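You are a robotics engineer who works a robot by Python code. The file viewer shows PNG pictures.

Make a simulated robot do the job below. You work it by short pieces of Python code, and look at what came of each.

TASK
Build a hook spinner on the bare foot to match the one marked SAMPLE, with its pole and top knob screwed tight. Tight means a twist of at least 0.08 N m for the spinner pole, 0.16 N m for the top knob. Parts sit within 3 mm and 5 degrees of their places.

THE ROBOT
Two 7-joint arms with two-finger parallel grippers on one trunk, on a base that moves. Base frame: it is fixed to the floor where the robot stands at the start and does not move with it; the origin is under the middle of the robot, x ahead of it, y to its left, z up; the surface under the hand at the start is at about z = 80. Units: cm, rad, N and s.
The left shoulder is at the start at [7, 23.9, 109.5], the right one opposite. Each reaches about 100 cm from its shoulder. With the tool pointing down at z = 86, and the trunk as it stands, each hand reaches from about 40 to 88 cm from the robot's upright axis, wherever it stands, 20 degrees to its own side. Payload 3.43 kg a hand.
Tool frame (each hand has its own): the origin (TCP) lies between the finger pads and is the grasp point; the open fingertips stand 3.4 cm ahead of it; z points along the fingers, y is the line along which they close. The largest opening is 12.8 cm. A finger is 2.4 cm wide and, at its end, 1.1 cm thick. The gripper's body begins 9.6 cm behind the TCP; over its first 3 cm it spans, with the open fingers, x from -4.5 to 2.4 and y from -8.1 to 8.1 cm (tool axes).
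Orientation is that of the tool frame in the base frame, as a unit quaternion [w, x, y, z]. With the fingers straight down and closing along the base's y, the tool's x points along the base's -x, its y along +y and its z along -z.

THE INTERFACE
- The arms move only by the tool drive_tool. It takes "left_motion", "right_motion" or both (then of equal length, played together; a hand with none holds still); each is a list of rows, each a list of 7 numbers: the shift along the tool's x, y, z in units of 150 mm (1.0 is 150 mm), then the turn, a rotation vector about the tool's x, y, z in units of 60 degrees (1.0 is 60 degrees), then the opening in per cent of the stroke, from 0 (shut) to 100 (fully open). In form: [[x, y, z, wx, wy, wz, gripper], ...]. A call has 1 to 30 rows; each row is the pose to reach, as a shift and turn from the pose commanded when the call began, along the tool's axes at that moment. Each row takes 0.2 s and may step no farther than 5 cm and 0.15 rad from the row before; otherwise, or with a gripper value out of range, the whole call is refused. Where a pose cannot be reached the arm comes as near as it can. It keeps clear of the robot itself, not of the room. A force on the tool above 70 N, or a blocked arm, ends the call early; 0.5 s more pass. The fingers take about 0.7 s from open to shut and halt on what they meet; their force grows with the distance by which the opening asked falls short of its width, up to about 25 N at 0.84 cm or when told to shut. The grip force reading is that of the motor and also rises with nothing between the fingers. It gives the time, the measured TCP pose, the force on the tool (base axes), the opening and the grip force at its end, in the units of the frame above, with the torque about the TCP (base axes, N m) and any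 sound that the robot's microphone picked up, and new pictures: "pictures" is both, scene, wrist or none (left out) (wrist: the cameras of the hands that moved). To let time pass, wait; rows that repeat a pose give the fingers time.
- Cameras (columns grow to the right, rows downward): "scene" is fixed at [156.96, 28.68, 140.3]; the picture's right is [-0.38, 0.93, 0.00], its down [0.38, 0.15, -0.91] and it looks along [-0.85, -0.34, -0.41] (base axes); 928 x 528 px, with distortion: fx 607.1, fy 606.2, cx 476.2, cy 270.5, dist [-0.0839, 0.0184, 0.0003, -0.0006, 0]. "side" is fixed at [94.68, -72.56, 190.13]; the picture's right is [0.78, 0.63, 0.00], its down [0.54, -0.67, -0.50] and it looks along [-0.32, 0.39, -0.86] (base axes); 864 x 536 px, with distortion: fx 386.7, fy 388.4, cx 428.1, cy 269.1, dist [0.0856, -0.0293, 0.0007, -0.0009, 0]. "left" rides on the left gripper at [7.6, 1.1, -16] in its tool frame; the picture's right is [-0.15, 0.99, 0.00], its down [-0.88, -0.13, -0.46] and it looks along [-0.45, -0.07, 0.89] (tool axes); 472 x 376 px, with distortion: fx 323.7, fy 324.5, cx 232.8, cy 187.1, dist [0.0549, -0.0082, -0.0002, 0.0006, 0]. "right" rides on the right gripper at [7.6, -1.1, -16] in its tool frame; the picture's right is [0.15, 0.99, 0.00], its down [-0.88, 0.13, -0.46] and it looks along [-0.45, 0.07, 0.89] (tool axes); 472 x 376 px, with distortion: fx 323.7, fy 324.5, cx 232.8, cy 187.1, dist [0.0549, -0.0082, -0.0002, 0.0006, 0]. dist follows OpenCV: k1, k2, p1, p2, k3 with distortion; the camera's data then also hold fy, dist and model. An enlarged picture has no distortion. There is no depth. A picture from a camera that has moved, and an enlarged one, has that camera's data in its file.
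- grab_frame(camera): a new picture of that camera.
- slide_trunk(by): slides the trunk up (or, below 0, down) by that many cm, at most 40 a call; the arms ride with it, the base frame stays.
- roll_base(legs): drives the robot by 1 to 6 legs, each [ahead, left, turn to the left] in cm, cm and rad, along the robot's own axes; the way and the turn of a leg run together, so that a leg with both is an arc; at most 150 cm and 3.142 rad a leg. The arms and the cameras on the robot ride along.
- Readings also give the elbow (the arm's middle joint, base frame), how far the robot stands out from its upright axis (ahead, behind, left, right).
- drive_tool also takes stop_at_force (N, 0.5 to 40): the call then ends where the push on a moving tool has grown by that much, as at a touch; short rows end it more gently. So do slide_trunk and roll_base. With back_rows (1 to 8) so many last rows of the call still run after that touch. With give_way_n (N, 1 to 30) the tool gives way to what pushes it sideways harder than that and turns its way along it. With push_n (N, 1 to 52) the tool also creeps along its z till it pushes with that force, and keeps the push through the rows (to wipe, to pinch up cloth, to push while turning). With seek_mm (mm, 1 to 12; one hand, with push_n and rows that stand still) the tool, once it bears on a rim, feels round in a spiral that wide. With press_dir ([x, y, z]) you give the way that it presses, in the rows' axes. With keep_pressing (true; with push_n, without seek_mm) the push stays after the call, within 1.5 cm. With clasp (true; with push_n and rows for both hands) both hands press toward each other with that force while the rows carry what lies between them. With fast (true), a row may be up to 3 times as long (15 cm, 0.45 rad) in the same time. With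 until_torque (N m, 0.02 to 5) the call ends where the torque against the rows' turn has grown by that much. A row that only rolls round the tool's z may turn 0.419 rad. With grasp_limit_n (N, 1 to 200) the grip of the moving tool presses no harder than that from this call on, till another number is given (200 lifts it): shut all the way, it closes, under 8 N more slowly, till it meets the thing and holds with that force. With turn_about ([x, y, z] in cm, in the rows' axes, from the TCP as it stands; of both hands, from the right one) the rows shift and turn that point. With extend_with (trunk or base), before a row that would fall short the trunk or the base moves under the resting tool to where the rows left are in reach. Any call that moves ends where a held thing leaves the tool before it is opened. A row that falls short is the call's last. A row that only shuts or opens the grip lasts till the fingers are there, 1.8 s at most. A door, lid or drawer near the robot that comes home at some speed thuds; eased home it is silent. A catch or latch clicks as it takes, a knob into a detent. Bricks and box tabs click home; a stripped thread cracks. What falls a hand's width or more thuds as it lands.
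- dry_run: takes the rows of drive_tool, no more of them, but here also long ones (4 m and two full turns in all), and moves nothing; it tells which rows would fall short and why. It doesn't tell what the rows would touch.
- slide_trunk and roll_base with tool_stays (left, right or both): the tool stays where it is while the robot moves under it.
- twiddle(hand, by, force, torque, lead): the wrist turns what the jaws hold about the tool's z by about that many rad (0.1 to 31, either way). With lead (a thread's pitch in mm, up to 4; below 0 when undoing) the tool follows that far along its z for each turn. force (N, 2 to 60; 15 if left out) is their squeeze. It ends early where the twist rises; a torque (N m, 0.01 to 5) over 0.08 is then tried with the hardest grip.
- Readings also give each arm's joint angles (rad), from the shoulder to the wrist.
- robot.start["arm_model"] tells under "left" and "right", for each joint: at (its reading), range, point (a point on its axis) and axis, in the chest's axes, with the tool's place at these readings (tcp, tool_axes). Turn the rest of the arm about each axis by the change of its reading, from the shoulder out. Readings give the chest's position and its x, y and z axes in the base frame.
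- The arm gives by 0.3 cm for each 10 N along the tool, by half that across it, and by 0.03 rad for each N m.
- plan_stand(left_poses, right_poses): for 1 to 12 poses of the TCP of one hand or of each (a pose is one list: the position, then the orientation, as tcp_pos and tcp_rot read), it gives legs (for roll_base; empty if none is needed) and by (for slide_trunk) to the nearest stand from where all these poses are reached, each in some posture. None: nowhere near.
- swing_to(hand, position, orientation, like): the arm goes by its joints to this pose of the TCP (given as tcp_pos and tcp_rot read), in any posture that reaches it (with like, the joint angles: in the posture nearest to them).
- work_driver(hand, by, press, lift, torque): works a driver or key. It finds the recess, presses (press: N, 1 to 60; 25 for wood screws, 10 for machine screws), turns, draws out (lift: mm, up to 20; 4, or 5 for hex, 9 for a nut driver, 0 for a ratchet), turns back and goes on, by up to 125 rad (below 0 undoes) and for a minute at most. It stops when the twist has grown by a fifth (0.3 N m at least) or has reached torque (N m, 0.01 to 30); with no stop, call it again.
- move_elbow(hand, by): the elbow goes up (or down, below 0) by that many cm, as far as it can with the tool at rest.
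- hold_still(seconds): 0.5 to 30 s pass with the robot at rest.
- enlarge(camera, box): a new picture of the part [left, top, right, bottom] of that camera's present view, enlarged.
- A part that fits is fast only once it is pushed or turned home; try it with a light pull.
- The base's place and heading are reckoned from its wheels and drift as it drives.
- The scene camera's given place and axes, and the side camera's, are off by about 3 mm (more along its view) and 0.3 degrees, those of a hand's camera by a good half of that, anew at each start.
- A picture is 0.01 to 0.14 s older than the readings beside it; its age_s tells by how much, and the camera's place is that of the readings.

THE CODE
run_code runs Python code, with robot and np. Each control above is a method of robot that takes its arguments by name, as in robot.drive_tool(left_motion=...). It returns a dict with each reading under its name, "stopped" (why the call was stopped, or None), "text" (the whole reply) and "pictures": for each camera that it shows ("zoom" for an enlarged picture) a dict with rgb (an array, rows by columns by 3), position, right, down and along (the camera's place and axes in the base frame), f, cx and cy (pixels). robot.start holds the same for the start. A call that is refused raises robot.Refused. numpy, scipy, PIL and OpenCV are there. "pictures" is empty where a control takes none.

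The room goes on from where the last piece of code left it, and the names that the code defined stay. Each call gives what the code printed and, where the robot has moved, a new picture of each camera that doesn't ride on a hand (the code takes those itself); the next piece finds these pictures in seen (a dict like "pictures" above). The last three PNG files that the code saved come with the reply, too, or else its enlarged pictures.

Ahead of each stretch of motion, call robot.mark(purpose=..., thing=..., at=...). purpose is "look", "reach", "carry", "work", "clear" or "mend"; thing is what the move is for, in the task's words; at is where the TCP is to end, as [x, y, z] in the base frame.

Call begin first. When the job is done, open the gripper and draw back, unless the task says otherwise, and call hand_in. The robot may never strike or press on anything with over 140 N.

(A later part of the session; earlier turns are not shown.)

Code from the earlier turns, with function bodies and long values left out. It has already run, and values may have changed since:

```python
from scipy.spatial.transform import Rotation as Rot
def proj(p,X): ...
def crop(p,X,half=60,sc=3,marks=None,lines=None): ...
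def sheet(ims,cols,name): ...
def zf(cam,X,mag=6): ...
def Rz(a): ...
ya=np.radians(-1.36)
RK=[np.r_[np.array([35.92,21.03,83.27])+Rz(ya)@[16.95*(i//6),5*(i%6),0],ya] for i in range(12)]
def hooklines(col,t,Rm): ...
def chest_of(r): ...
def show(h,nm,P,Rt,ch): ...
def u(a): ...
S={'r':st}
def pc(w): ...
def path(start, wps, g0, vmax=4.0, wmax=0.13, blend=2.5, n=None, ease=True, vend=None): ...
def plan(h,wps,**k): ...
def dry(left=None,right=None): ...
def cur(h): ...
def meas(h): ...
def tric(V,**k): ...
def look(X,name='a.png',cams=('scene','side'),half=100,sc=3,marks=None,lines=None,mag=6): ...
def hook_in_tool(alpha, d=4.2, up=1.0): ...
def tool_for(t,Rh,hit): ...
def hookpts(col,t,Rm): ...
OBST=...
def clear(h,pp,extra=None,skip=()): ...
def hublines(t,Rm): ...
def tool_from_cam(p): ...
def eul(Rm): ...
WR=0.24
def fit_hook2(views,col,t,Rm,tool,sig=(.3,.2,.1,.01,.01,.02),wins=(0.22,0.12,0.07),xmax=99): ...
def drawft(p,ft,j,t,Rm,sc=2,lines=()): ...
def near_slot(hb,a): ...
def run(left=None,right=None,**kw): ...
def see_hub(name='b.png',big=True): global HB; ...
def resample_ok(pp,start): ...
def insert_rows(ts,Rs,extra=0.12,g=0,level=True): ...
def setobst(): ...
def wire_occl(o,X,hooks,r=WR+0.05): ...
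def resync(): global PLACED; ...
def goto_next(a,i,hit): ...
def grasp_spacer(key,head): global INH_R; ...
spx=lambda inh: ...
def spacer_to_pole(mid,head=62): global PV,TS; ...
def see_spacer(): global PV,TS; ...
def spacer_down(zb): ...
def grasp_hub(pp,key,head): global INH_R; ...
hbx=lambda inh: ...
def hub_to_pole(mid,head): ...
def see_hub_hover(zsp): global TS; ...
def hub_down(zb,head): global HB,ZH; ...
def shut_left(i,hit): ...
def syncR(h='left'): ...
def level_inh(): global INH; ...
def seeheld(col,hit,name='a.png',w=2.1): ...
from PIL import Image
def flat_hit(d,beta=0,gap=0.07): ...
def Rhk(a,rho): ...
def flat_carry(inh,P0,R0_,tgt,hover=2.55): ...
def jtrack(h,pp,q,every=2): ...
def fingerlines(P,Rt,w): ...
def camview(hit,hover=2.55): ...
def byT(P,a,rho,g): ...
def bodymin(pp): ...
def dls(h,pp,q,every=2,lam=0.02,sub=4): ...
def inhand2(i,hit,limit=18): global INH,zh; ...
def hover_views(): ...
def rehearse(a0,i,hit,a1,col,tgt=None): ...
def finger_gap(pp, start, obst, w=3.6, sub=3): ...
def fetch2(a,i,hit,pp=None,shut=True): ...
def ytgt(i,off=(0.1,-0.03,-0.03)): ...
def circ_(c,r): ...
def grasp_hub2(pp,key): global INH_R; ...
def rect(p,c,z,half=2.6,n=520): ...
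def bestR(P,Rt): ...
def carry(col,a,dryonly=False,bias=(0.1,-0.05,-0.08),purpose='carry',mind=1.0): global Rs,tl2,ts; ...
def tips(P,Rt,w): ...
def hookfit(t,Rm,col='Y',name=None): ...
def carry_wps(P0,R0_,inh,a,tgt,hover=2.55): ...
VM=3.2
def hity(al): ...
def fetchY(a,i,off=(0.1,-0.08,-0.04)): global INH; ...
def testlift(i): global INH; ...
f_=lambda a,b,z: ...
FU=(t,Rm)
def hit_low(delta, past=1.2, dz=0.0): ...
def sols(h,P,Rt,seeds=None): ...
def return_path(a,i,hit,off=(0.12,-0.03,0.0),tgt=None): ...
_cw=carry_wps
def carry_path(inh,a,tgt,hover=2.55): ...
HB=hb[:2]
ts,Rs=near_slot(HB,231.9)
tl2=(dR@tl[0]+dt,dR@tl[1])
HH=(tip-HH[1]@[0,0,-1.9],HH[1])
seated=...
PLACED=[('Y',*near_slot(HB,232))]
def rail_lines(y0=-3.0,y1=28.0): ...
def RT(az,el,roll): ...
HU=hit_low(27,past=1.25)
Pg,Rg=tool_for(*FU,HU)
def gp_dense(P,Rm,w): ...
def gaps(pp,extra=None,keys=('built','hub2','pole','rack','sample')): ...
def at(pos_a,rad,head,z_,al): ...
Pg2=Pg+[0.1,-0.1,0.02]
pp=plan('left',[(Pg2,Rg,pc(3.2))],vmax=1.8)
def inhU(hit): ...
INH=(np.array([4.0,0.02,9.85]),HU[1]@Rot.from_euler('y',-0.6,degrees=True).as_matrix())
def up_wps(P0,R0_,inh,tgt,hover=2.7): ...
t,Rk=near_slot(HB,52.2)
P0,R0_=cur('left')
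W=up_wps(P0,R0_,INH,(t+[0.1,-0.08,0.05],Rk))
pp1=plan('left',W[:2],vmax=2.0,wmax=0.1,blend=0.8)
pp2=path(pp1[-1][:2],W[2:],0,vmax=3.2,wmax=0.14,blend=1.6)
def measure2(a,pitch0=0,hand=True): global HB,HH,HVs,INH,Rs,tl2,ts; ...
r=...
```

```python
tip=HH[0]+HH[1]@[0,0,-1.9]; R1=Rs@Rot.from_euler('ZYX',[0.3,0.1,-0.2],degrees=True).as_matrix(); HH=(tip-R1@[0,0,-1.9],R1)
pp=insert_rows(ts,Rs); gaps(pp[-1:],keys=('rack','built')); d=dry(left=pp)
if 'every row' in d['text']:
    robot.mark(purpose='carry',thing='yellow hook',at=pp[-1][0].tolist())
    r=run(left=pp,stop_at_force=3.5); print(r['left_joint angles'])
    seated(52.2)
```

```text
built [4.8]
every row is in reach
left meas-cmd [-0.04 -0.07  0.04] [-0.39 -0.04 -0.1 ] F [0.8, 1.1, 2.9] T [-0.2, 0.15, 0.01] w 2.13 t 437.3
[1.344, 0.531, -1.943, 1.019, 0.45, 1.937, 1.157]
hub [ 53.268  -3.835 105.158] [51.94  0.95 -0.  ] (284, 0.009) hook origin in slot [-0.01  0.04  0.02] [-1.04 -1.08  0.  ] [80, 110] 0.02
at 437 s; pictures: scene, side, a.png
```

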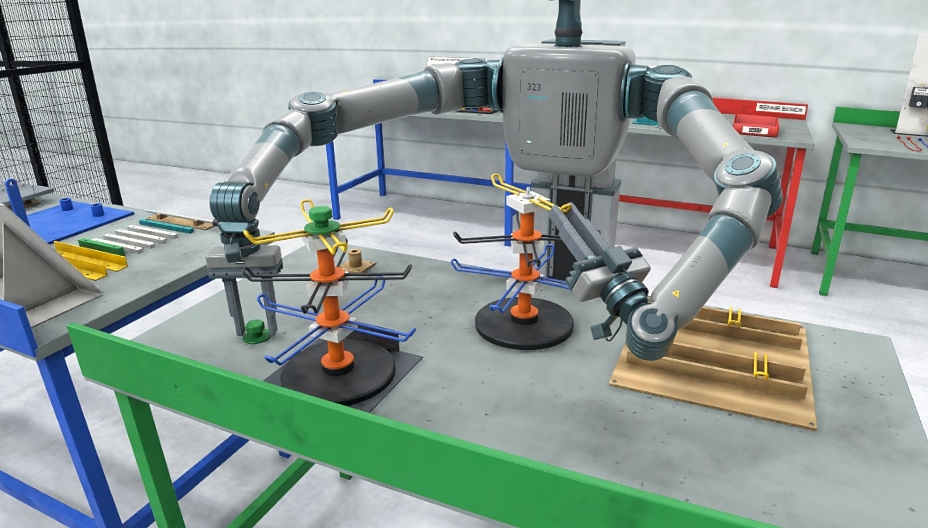

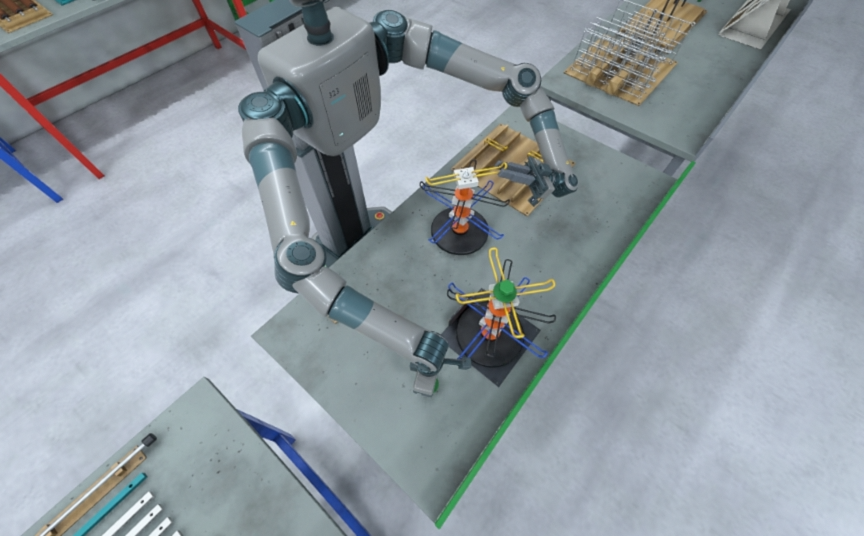

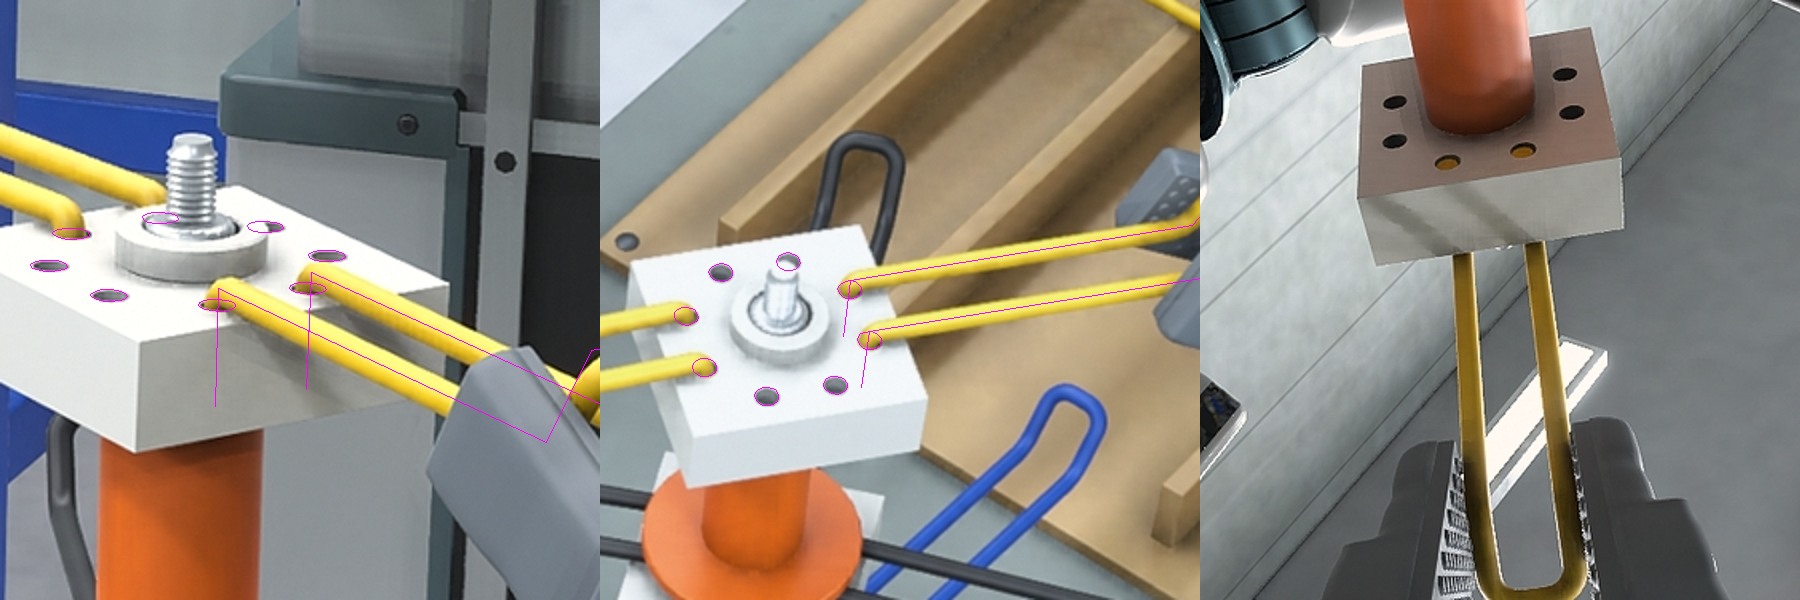

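```python
PLACED.append(('Y',*near_slot(HB,52))); resync(); setobst()
HITY=hity(19); print(camview(HITY))
Pg,Rg=tool_for(RK[10][:3]+[0.15,-0.05,-0.02],Rz(ya),HITY); P0,R0_=cur('left'); g=pc(3.6); ur=np.r_[u(52),0]
ch=chest_of(S['r'])
W1=[(P0+ur*3.4+[0,0,1.5],RT(233,21,-180),g),(np.array([62.5,17,108.5]),RT(243,2,-152),g)]
pp1=path((P0,R0_),W1,g,vmax=2.6,wmax=0.14,blend=0.9)
W2=[(np.array([61.5,27,104.]),RT(240,-32,-85),g),(np.array([62,36,98.]),RT(205,-60,-22),g),(Pg+[0,0,6.0],Rg,g),(Pg+[0,0,0.35],Rg,pc(3.5))]
pp2=path(pp1[-1][:2],W2,g,vmax=4.0,wmax=0.146,blend=1.6)+[(Pg,Rg,pc(3.5))]
print(len(pp1),len(pp2),resample_ok(pp2,pp1[-1][:2]),finger_gap(pp1,cur('left'),OBST['built'])); gaps(pp1+pp2[:-4])
t,Rk=near_slot(HB,-38); pc_=path((Pg,Rg),_cw(Pg,Rg,HITY,-38,(t,Rk)),0,vmax=VM,wmax=0.146,blend=1.8); clear('left',pc_,hookpts('Y',*HITY))
d=dry(left=pp1[::-1][::2][::-1]+pp2[::-1][::2][::-1]+pc_[::-1][::3][::-1]+[(*tool_for(t,Rk,HITY),0)])
o=dls('left',pp1+pp2+pc_,np.array(S['r']['left_joint angles']),4)
```

```text
[(230, 30), (204, 34), (231, 34), (206, 38), (259, 39), (181, 52)]
9 31 (np.float64(2.741368962198042), 0.1433057591453318) [0.6, 0.6, 0.9, 1.7, 2.9, 4.0, 5.2, 6.5, 7.3]
built [0.9, 0.9, 1.8, 2.7, 3.9, 5.1, 6.4, 7.4, 7.8, 8.0, 8.6, 9.5, 10.4, 11.4, 12.4, 13.5, 14.7, 15.9, 17.0, 17.3, 17.6, 18.0, 18.4, 18.8, 19.2, 19.7, 20.1, 20.6, 21.1, 21.6, 22.1, 22.7, 23.3, 24.0, 24.8, 25.1]
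rack [7.9, 9.3, 11.1, 12.5, 14.0, 15.6, 17.1, 18.2, 18.5, 18.8, 18.5, 18.4, 18.6, 18.6, 18.5, 18.4, 17.8, 17.3, 16.8, 16.1, 15.5, 15.0, 14.4, 13.9, 13.4, 13.0, 12.5, 12.1, 11.6, 10.9, 10.0, 8.9, 7.7, 6.6, 5.4, 4.3]
clearance {'sample': (14.1, 23), 'pole': (2.2, 23), 'built': (1.8, 23), 'knob': (48.2, 23), 'hub2': (0.9, 23), 'rack': (0.3, 0)} lowest 83.6 rows 24
every row is in reach
[[  1.43   0.59  -1.95   0.93   0.33   1.95   1.08   0.   115.08  63.06  10.83 107.7 ]
 [  1.51   0.77  -1.92   1.05   0.13   1.8    0.75   0.   118.6   62.54  16.54 108.44]
 [  1.52   0.77  -1.88   0.98  -0.03   1.88   0.48   0.   119.07  62.28  19.21 107.5 ]
 [  1.56   0.81  -1.82   0.97  -0.33   1.9   -0.04   0.   120.44  61.84  23.59 105.53]
 [  1.57   0.88  -1.75   1.03  -0.57   1.85  -0.55   0.   121.11  61.54  27.69 103.54]
 [  1.56   0.8   -1.71   0.91  -0.81   2.01  -1.16   0.   120.72  61.71  30.8  101.46]
 [  1.57   0.81  -1.69   0.98  -1.05   1.98  -1.72   0.   121.14  61.88  33.92  99.39]
 [  1.56   0.87  -1.68   1.12  -1.25   1.87  -2.24   0.   121.01  62.13  36.98  96.71]
 [  1.53   0.92  -1.69   1.21  -1.43   1.75  -2.78   0.   119.98  62.53  39.92  92.79]
 [  1.43   0.9   -1.71   1.18  -1.47   1.63  -2.89   0.   117.15  62.59  40.36  86.26]
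 [  1.56   0.92  -1.68   1.28  -1.44   1.77  -2.81   0.   120.98  62.51  38.61  94.91]
 [  1.66   0.84  -1.63   1.45  -1.33   1.86  -2.56   0.   124.15  62.03  28.4  102.3 ]
 [  1.75   0.69  -1.59   1.5   -1.2    1.92  -2.35   0.   127.89  61.54  18.11 109.65]
 [  1.83   0.48  -1.55   1.41  -1.11   1.97  -2.25   0.   131.77  61.6    7.53 115.95]
 [  1.82   0.15  -1.55   1.12  -1.17   2.01  -2.51   0.   132.43  64.68  -4.69 116.24]
 [  1.78   0.05  -1.55   1.17  -1.22   1.97  -2.63   0.   130.68  62.12 -10.61 112.75]]
at 437 s; pictures: scene, side
```

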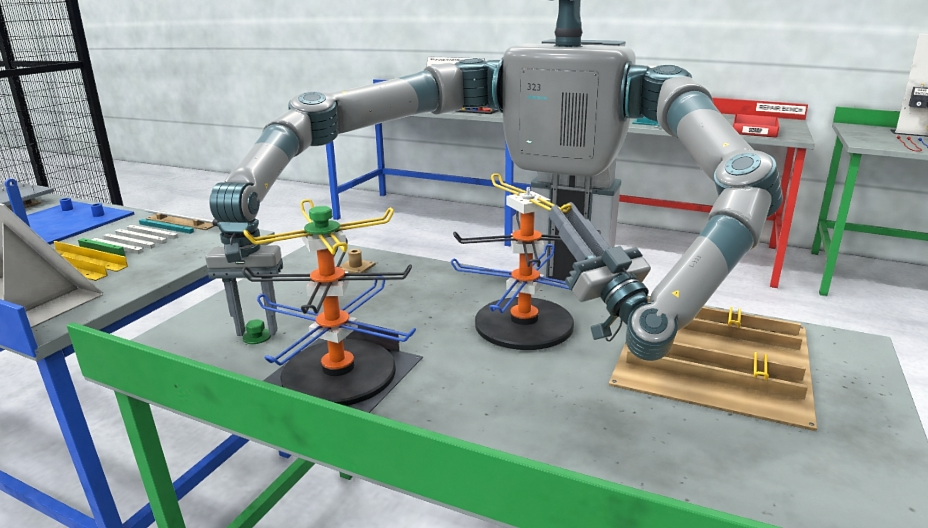

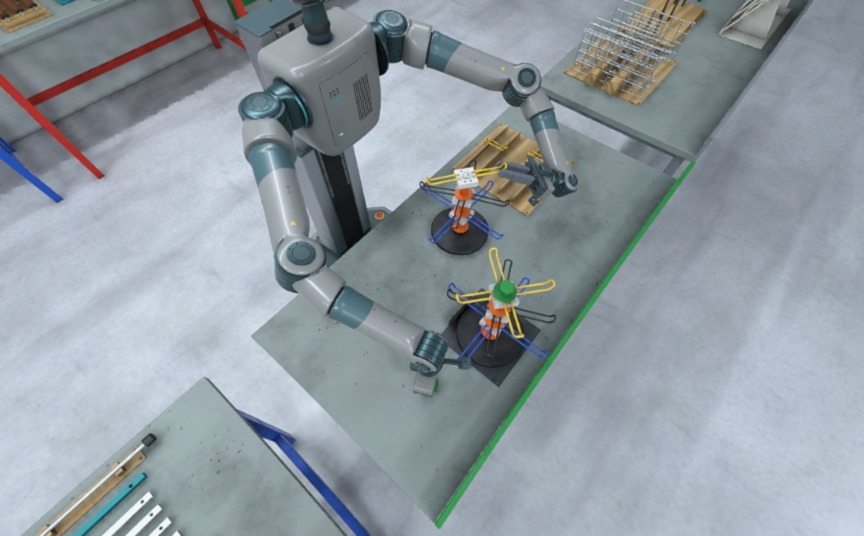

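```python
HITY=hity(16); Pg,Rg=tool_for(RK[10][:3]+[0.15,-0.05,-0.02],Rz(ya),HITY)
W1=[(P0+ur*3.4+[0,0,1.5],RT(234,21,-180),g),(np.array([62.,17,108.5]),RT(246,2,-155),g),(np.array([60.,27,104.]),RT(254,-36,-95),g)]
pp1=path((P0,R0_),W1,g,vmax=2.8,wmax=0.145,blend=0.9)
W2=[(np.array([61.,36,97.5]),RT(222,-70,-32),g),(Pg+[0,0,6.0],Rg,g),(Pg+[0,0,0.35],Rg,pc(3.5))]
pp2=path(pp1[-1][:2],W2,g,vmax=4.0,wmax=0.146,blend=1.6)+[(Pg,Rg,pc(3.5)),(Pg,Rg,0)]
fg=finger_gap(pp1,cur('left'),OBST['built']); print(len(pp1),len(pp2),resample_ok(pp1,(P0,R0_)),resample_ok(pp2,pp1[-1][:2]),fg[:5],min(p[2] for p in pp1)*.128); gaps(pp1+pp2[:-5])
o=dls('left',pp1+pp2,np.array(S['r']['left_joint angles']),5); d=dry(left=pp1)
if 'every row' in d['text'] and min(fg)>0.5 and len(pp2)<=30:
    robot.mark(purpose='clear',thing='yellow hook',at=pp1[-1][0].tolist())
    r=run(left=[(P0,R0_,g)]); r=run(left=pp1)
    d=dry(left=pp2)
    if 'every row' in d['text'] and not r['stopped']:
        robot.mark(purpose='reach',thing='yellow hook',at=Pg.tolist())
        r=run(left=pp2,grasp_limit_n=200); print(r['left_joint angles'],r['left_grip_force'])
        if not r['stopped']: testlift(10)
    see_hub()
```

```text
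16 26 (np.float64(2.0445726895195273), 0.1425347986954746) (np.float64(2.7478753357087213), 0.1444362748837472) [0.6, 0.6, 1.1, 2.3, 3.8] 3.6
built [0.9, 1.0, 2.2, 3.6, 4.9, 6.6, 8.0, 9.0, 9.9, 11.0, 12.2, 13.4, 14.6, 15.8, 16.6, 16.8, 16.9, 17.0, 17.1, 17.3, 17.5, 17.9, 18.4, 19.1, 19.9, 20.8, 21.7, 22.5, 22.9, 23.1, 23.2, 23.5, 23.8, 24.2, 24.7, 25.1, 24.9]
rack [8.0, 9.8, 11.7, 13.4, 15.1, 16.8, 18.3, 18.7, 18.7, 18.7, 18.4, 18.3, 17.7, 17.1, 16.7, 16.6, 16.4, 16.1, 15.4, 14.8, 14.2, 13.6, 13.0, 12.5, 11.9, 11.2, 10.4, 9.8, 9.2, 8.6, 8.0, 7.4, 6.8, 6.2, 5.5, 4.8, 4.2]
[[  1.38   0.54  -1.96   0.94   0.42   1.96   1.18   0.   113.23  62.69   8.11 107.04]
 [  1.54   0.83  -1.93   1.13   0.1    1.72   0.73   0.   119.48  61.92  17.41 108.29]
 [  1.63   0.95  -1.88   1.2   -0.31   1.65   0.22   0.   122.33  60.72  23.39 105.62]
 [  1.67   1.07  -1.84   1.34  -0.54   1.5   -0.1    0.   123.17  60.03  27.23 103.83]
 [  1.65   0.97  -1.8    1.21  -0.78   1.71  -0.73   0.   123.04  60.43  30.89 101.19]
 [  1.66   0.99  -1.78   1.31  -1.1    1.68  -1.34   0.   123.31  60.86  34.77  98.39]
 [  1.62   0.98  -1.77   1.3   -1.27   1.67  -2.04   0.   122.36  61.55  37.65  95.53]
 [  1.58   0.95  -1.78   1.29  -1.41   1.65  -2.75   0.   121.29  62.35  40.07  92.61]
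 [  1.49   0.93  -1.79   1.25  -1.45   1.55  -2.86   0.   118.55  62.45  40.36  86.3 ]]
every row is in reach
left meas-cmd [-0.13 -0.01  0.11] [ 0.18 -0.05 -0.07] F [0.0, 0.5, 0.0] T [-0.01, 0.0, 0.03] w 3.62 t 437.9
left meas-cmd [ 0.02  0.22 -0.02] [ 0.18 -0.08 -0.18] F [-0.6, -0.1, 0.6] T [0.03, 0.02, 0.0] w 3.62 t 442.0
every row is in reach
left meas-cmd [-0.11  0.06  0.01] [-0.05 -0.26  0.21] F [0.5, -0.2, -0.8] T [-0.02, 0.12, 0.02] w 2.12 t 448.0
[1.477, 0.941, -1.775, 1.267, -1.459, 1.546, -2.85] 25.1
in hand [7.738 0.001 5.186] nominal [7.775 0.    5.403] [-0.17  0.03  0.23] [181] 0.015
left meas-cmd [-0.05 -0.02 -0.18] [-0.07 -0.37  0.1 ] F [0.4, -0.1, -0.4] T [0.0, -0.02, -0.01] w 2.12 t 449.6
in hand [ 7.738 -0.008  5.258] nominal [7.775 0.    5.403] [-0.12  0.    0.22] [182] 0.014
moved in the hand by [-0.   -0.01  0.07]
hub [ 53.281  -3.781 105.123] [51.93 -0.1   0.  ] tilt 0.1 (298, 0.007)
at 450 s; pictures: scene, side, c.png, b.png
```

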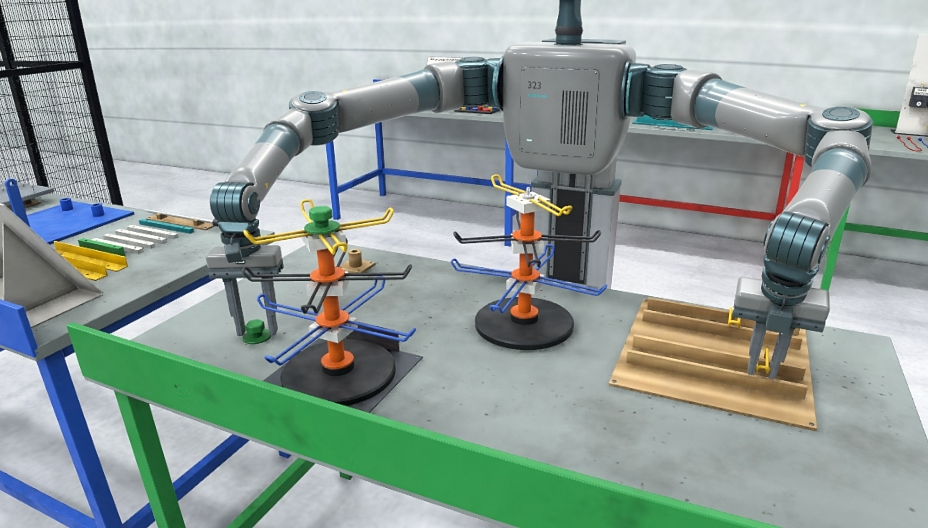

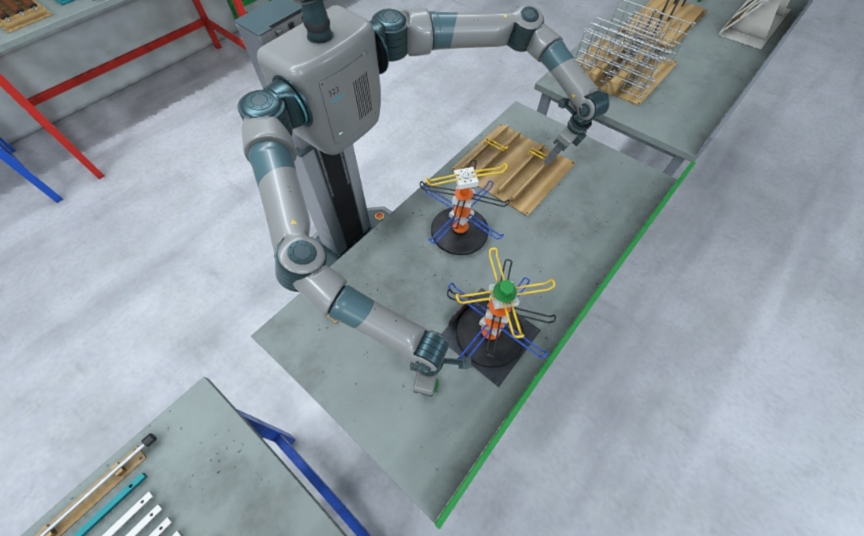

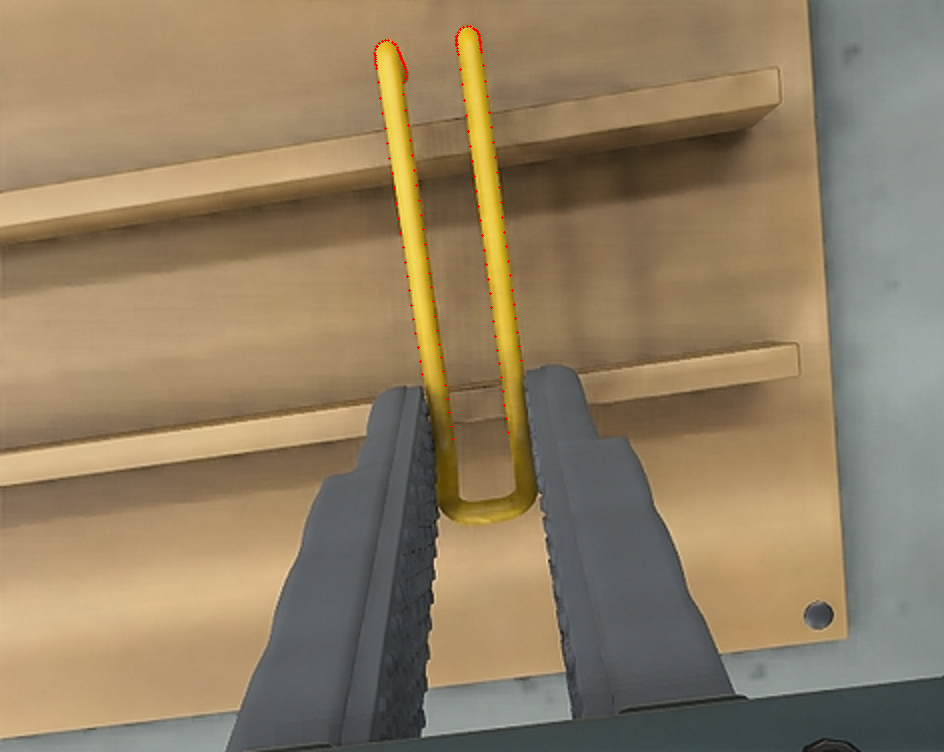

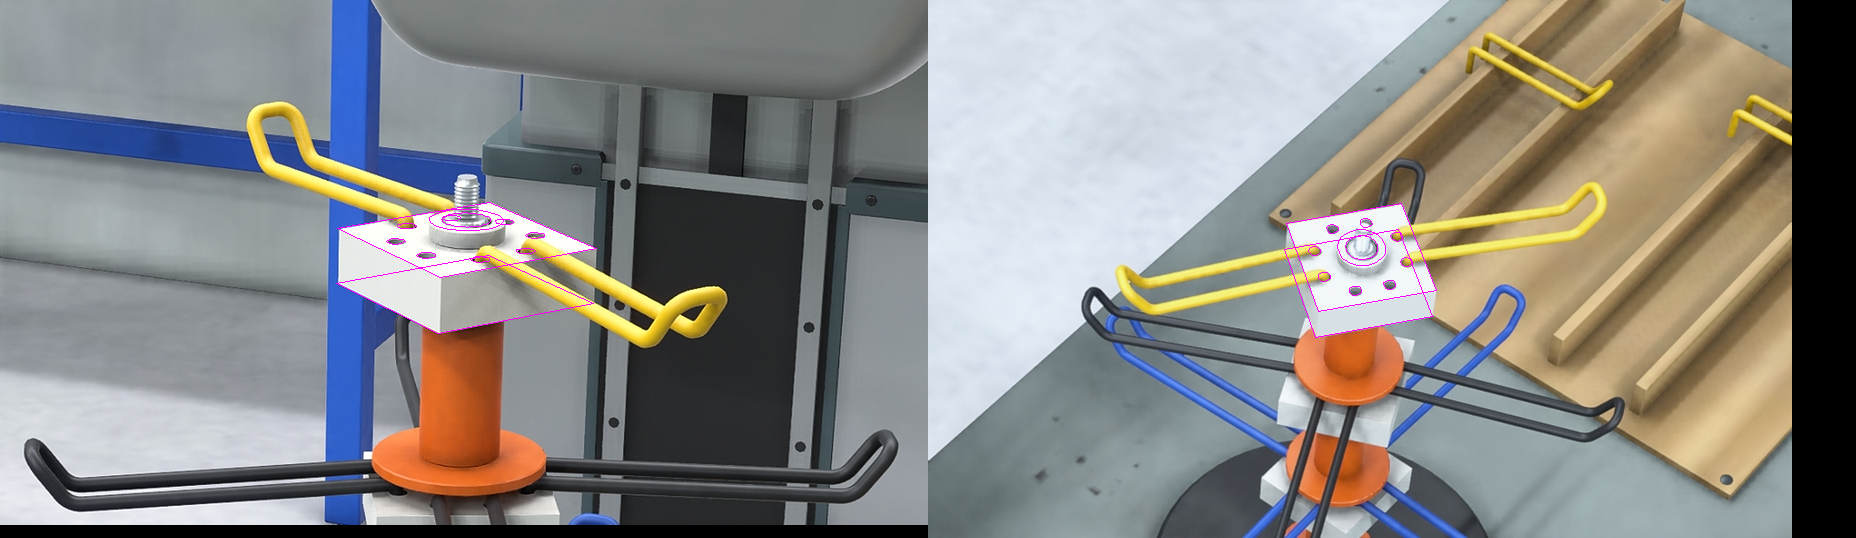

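```python
def carry_path(inh,a,tgt,hover=2.85):
    P0,R0_=cur('left'); W=_cw(P0,R0_,inh,a,tgt,hover)
    W=[W[0]]+[(P+[0,0,0.6],Rm,g) for P,Rm,g in W[1:-1]]+[W[-1]]
    return plan('left',W,vmax=VM,wmax=0.146,blend=1.8)
RACK=OBST.pop('rack'); VM=3.0
pp=carry('Y',-38.1,bias=(0.12,-0.05,0.0),mind=0.7)
```

```text
clearance {'sample': (14.8, 25), 'pole': (2.3, 25), 'built': (2.0, 25), 'knob': (48.2, 25), 'hub2': (1.2, 25)} lowest 84.87 rows 26
(np.float64(2.887060714271273), 0.09574350550441758)
[23.5, 24.2, 25.2, 25.5, 23.8, 21.6, 19.3, 17.2, 15.3, 13.8, 12.8, 12.2, 10.1, 7.7, 5.5, 4.2, 4.1, 4.2, 4.8, 4.9, 4.7, 4.3, 3.8, 2.9, 1.9, 1.2]
every row is in reach
STOP stopped in row 9 (left hand): the held thing left the tool; the commanded pose is now the measured one
left meas-cmd [0. 0. 0.] [0. 0. 0.] F [1.5, 0.6, -0.3] T [-0.05, 0.03, 0.02] w 0.0 t 451.7
[1.705, 0.929, -1.738, 1.464, -1.36, 1.758, -2.648]
at 452 s; pictures: scene, side
```

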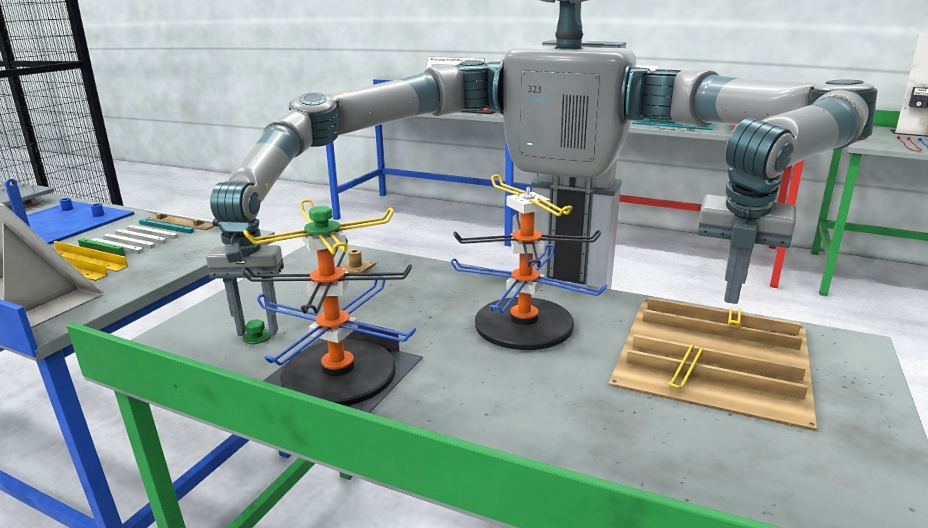

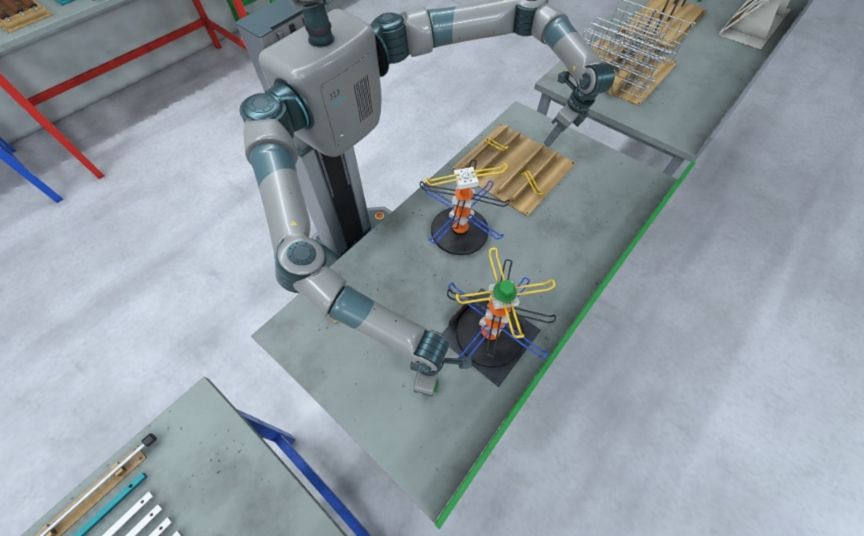

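```python
print(S['r']['text'][-330:]); print(meas('left')[0],[p[0].round(1).tolist() for p in pp[:10]])
X=np.array([62.5,29,82.5]); V=look(X,'a.png',half=150,sc=3)
```

```text
(down, up): [-69.1, 24.9]
robot x, y, heading: [2.37, -9.38, -0.002]
stands out: [84.7, 29.9, 64.1, 54.5]
chest position: [2.56, -9.08, 121.0]
chest axes: [[1.0, 0.0005, -0.0048], [-0.0005, 1.0, -0.0012], [0.0048, 0.0012, 1.0]]
stopped in row 9 (left hand): the held thing left the tool; the commanded pose is now the measured one
[61.96 33.49 99.84] [[62.5, 40.4, 88.5], [62.5, 40.4, 90.5], [62.4, 40.2, 93.4], [62.4, 39.2, 95.7], [62.3, 37.0, 97.4], [62.2, 34.6, 99.1], [62.0, 32.2, 100.7], [61.9, 29.8, 102.3], [61.8, 27.5, 104.0], [61.7, 25.1, 105.6]]
at 452 s; pictures: a.png
```

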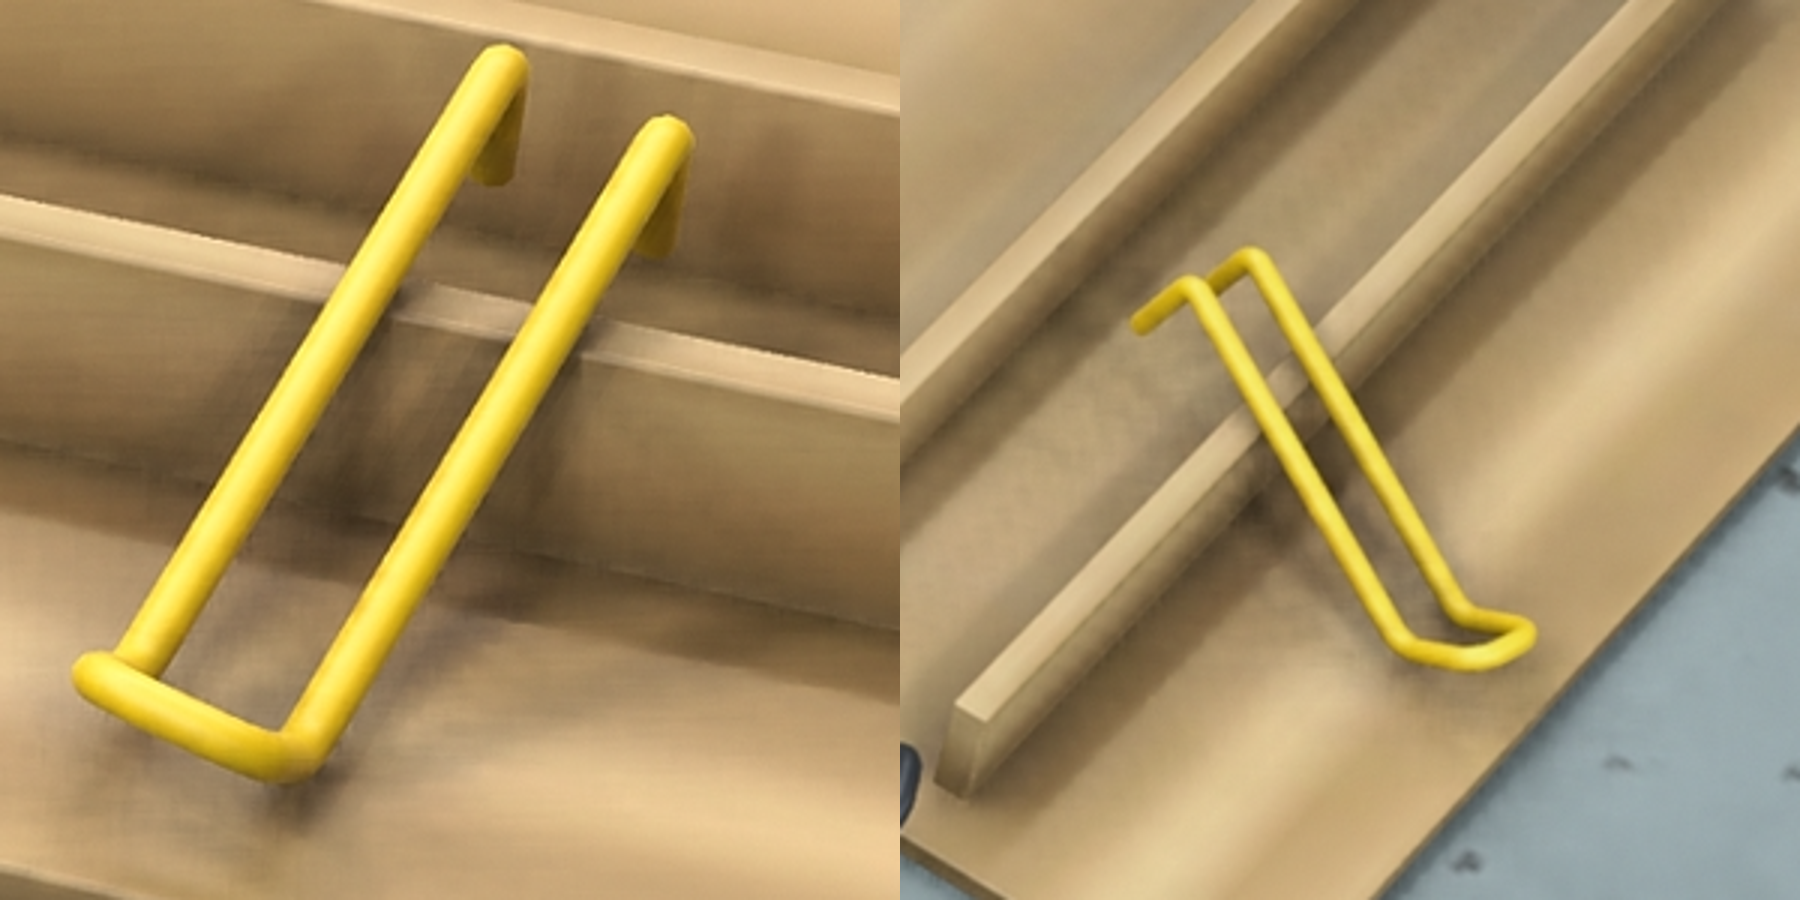

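```python
A=tric(V,scene=(503,66),side=(1190-900,287))[0]; B=tric(V,scene=(668,138),side=(1252-900,259))[0]; C=tric(V,scene=(300,758),side=(1460-900,612))[0]
x=(C-B)/np.linalg.norm(C-B); y=B-A; y-=x*(x@y); y/=np.linalg.norm(y); Rm=np.c_[x,y,np.cross(x,y)]; t=(A+B)/2-x*0.1
print(A,B,C,t,eul(Rm))
for k in range(2): t,Rm,n,e,ft=fit_hook2([V['scene'],V['side']],'Y',t,Rm,meas('left'),sig=(.3,.3,.3,.08,.08,.08),wins=(0.25,0.15,0.07))
print(t,eul(Rm),n,e,'bend',t+Rm@[8.56,-.85,0],t+Rm@[8.56,.85,0]); FY=(t,Rm)
sheet([crop(V[c],X,150,2,lines=hooklines('Y',t,Rm))[0] for c in ('scene','side')],2,'a.png')
ch=chest_of(S['r'])
for al in (-18,-24):
    for up in np.arange(0.6,-0.3,-0.02):
        HV_=hook_in_tool(al,d=8.5,up=up); Pg,Rg=tool_for(*FY,HV_)
        if tips(Pg,Rg,3.2)[:,2].min()>80.56: break
    print(al,'up',round(up,2),Pg,np.degrees(np.arccos(-Rg[2,2])),camview(HV_)[:2]); show('left','pick',Pg,Rg,ch)
    for a in (-38,142):
        tk,Rk=near_slot(HB,a); show('left','slot %d'%a,*tool_for(tk,Rk,HV_),ch); clear('left',[(*tool_for(tk,Rk,HV_),20)])
```

```text
[58.292 28.905 84.474] [58.793 30.533 84.286] [66.02  28.092 80.947] [58.456 29.748 84.42 ] [-18.66  23.64  -6.39]
[58.565 29.704 84.549] [-18.89  24.59  -6.64] [183, 193] 0.024 bend [65.694 26.372 81.076] [66.164 27.996 80.897]
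-18 up 0.02 [66.356 27.43  84.35 ] 9.036689558360274 [(224, -3), (190, 1)]
pick [ 1.33  0.82 -1.53  1.37 -1.57  1.49 -2.88] err 0.0 marg 0.12 j7 [ 40.  44. 114.]
slot -38 [ 1.8   0.39 -1.53  1.86 -1.57  1.41 -2.31] err 0.0 marg 0.59 j6 [ 49.  28. 130.]
clearance {'sample': (15.1, 0), 'pole': (8.3, 0), 'built': (8.0, 0), 'knob': (46.8, 0), 'hub2': (6.2, 0)} lowest 106.77 rows 1
slot 142 [ 1.97  0.45 -1.73  2.   -1.01  1.66  0.83] err 0.0 marg 0.35 j6 [ 46.  31. 136.]
clearance {'sample': (25.7, 0), 'pole': (8.4, 0), 'built': (7.6, 0), 'knob': (60.8, 0), 'hub2': (6.2, 0)} lowest 106.77 rows 1
-24 up 0.14 [66.013 27.519 84.253] 6.0816351974793665 [(224, -2), (189, 4)]
pick [ 1.37  0.88 -1.62  1.48 -1.57  1.34 -2.84] err 0.0 marg 0.16 j7 [ 38.  46. 115.]
slot -38 [ 1.77  0.43 -1.52  1.96 -1.68  1.36 -2.25] err 0.0 marg 0.56 j4 [ 49.  30. 129.]
clearance {'sample': (15.1, 0), 'pole': (7.8, 0), 'built': (7.7, 0), 'knob': (46.8, 0), 'hub2': (5.9, 0)} lowest 106.54 rows 1
slot 142 [ 2.02  0.39 -1.84  1.93 -0.92  1.66  0.76] err 0.0 marg 0.35 j6 [ 46.  28. 138.]
clearance {'sample': (23.1, 0), 'pole': (7.8, 0), 'built': (7.3, 0), 'knob': (58.3, 0), 'hub2': (5.9, 0)} lowest 106.54 rows 1
at 452 s; pictures: a.png
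```

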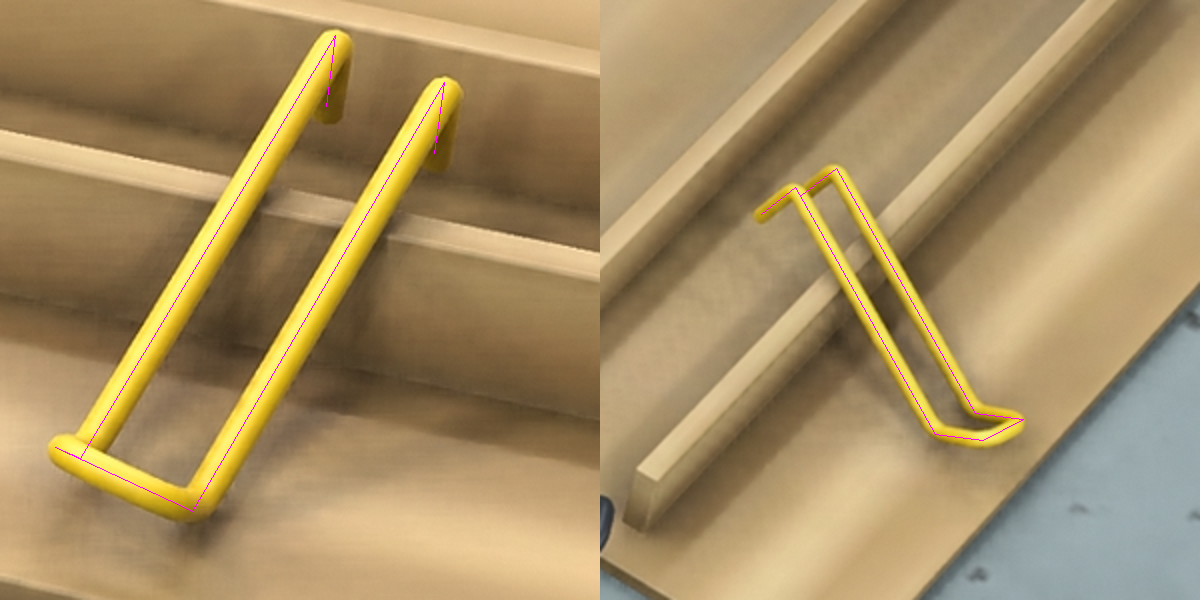

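```python
for up in np.arange(0.6,-0.3,-0.02):
    HV_=hook_in_tool(-22,d=8.5,up=up); Pg,Rg=tool_for(*FY,HV_)
    if tips(Pg,Rg,3.2)[:,2].min()>80.55: break
Pg=Pg+[0.1,-0.08,-0.02]; print(up,Pg)
pp=plan('left',[(Pg+[-0.5,0.6,7],Rg,pc(3.4)),(Pg+[0,0,1.0],Rg,pc(3.3))],vmax=3.2,wmax=0.13,blend=1.4)+[(Pg+[0,0,0.3],Rg,pc(3.3)),(Pg,Rg,pc(3.3)),(Pg+[0,0,-0.06],Rg,0)]
print([(p[0].round(1).tolist(),round(p[2]*.128,1)) for p in pp]); d=dry(left=pp)
if 'every row' in d['text']:
    robot.mark(purpose='mend',thing='yellow hook',at=Pg.tolist())
    r=run(left=pp,grasp_limit_n=200); print(r['left_grip_force'],r['left_joint angles'])
    h0=hookfit(*FY); print('shut',h0[0],eul(h0[1]),h0[2:]); Xb=FY[0]+FY[1]@[8,0,0.5]; z0=zf('left',Xb,1.0); Pm0=meas('left')
    if not r['stopped'] and 2.05<r['left_grip_width']<2.2:
        P0,R0_=cur('left'); robot.mark(purpose='mend',thing='yellow hook',at=(P0+[0,0,13]).tolist())
        r=run(left=[(P0+[0,0,h],R0_,0) for h in (0.2,0.6,1.2,2,3,4,5,6,7,8,9,10,11,11.9,12.6,13)])
        if not r['stopped']:
            z1=zf('left',Xb+[0,0,13],1.0); h1=hookfit(h0[0]+meas('left')[0]-Pm0[0],h0[1],name='a.png'); print('lifted',h1[0],eul(h1[1]),h1[2:],'hand moved',meas('left')[0]-Pm0[0])
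            sheet([Image.fromarray(z['rgb']).resize((708,564)) for z in (z0,z1)],2,'b.png')
```

```text
0.11999999999999955 [66.223 27.409 84.25 ]
[([62.3, 33.1, 99.2], 0.3), ([62.9, 32.0, 97.6], 0.9), ([63.9, 30.6, 95.4], 1.8), ([64.9, 29.2, 93.1], 2.6), ([65.7, 28.1, 90.8], 3.4), ([66.0, 27.7, 88.1], 3.3), ([66.2, 27.5, 86.1], 3.3), ([66.2, 27.4, 85.2], 3.3), ([66.2, 27.4, 84.5], 3.3), ([66.2, 27.4, 84.2], 3.3), ([66.2, 27.4, 84.2], 0.0)]
every row is in reach
left meas-cmd [0.04 0.06 0.14] [0.23 0.1  0.25] F [-0.2, 0.0, 1.6] T [0.03, 0.03, -0.01] w 2.14 t 454.7
25.0 [1.44, 0.862, -1.721, 1.454, -1.517, 1.326, -2.843]
shut [58.578 29.696 84.604] [-19.41  25.29  -6.87] ([36, 159], 0.028)
left meas-cmd [ 0.01  0.1  -0.06] [ 0.21 -0.02  0.14] F [0.0, -0.5, -0.6] T [0.02, -0.01, 0.01] w 2.14 t 458.3
lifted [58.582 29.766 97.39 ] [-19.7   24.59  -7.39] ([32, 152], 0.022) hand moved [-0.03  0.04 12.8 ]
at 458 s; pictures: scene, side, a.png, b.png
```

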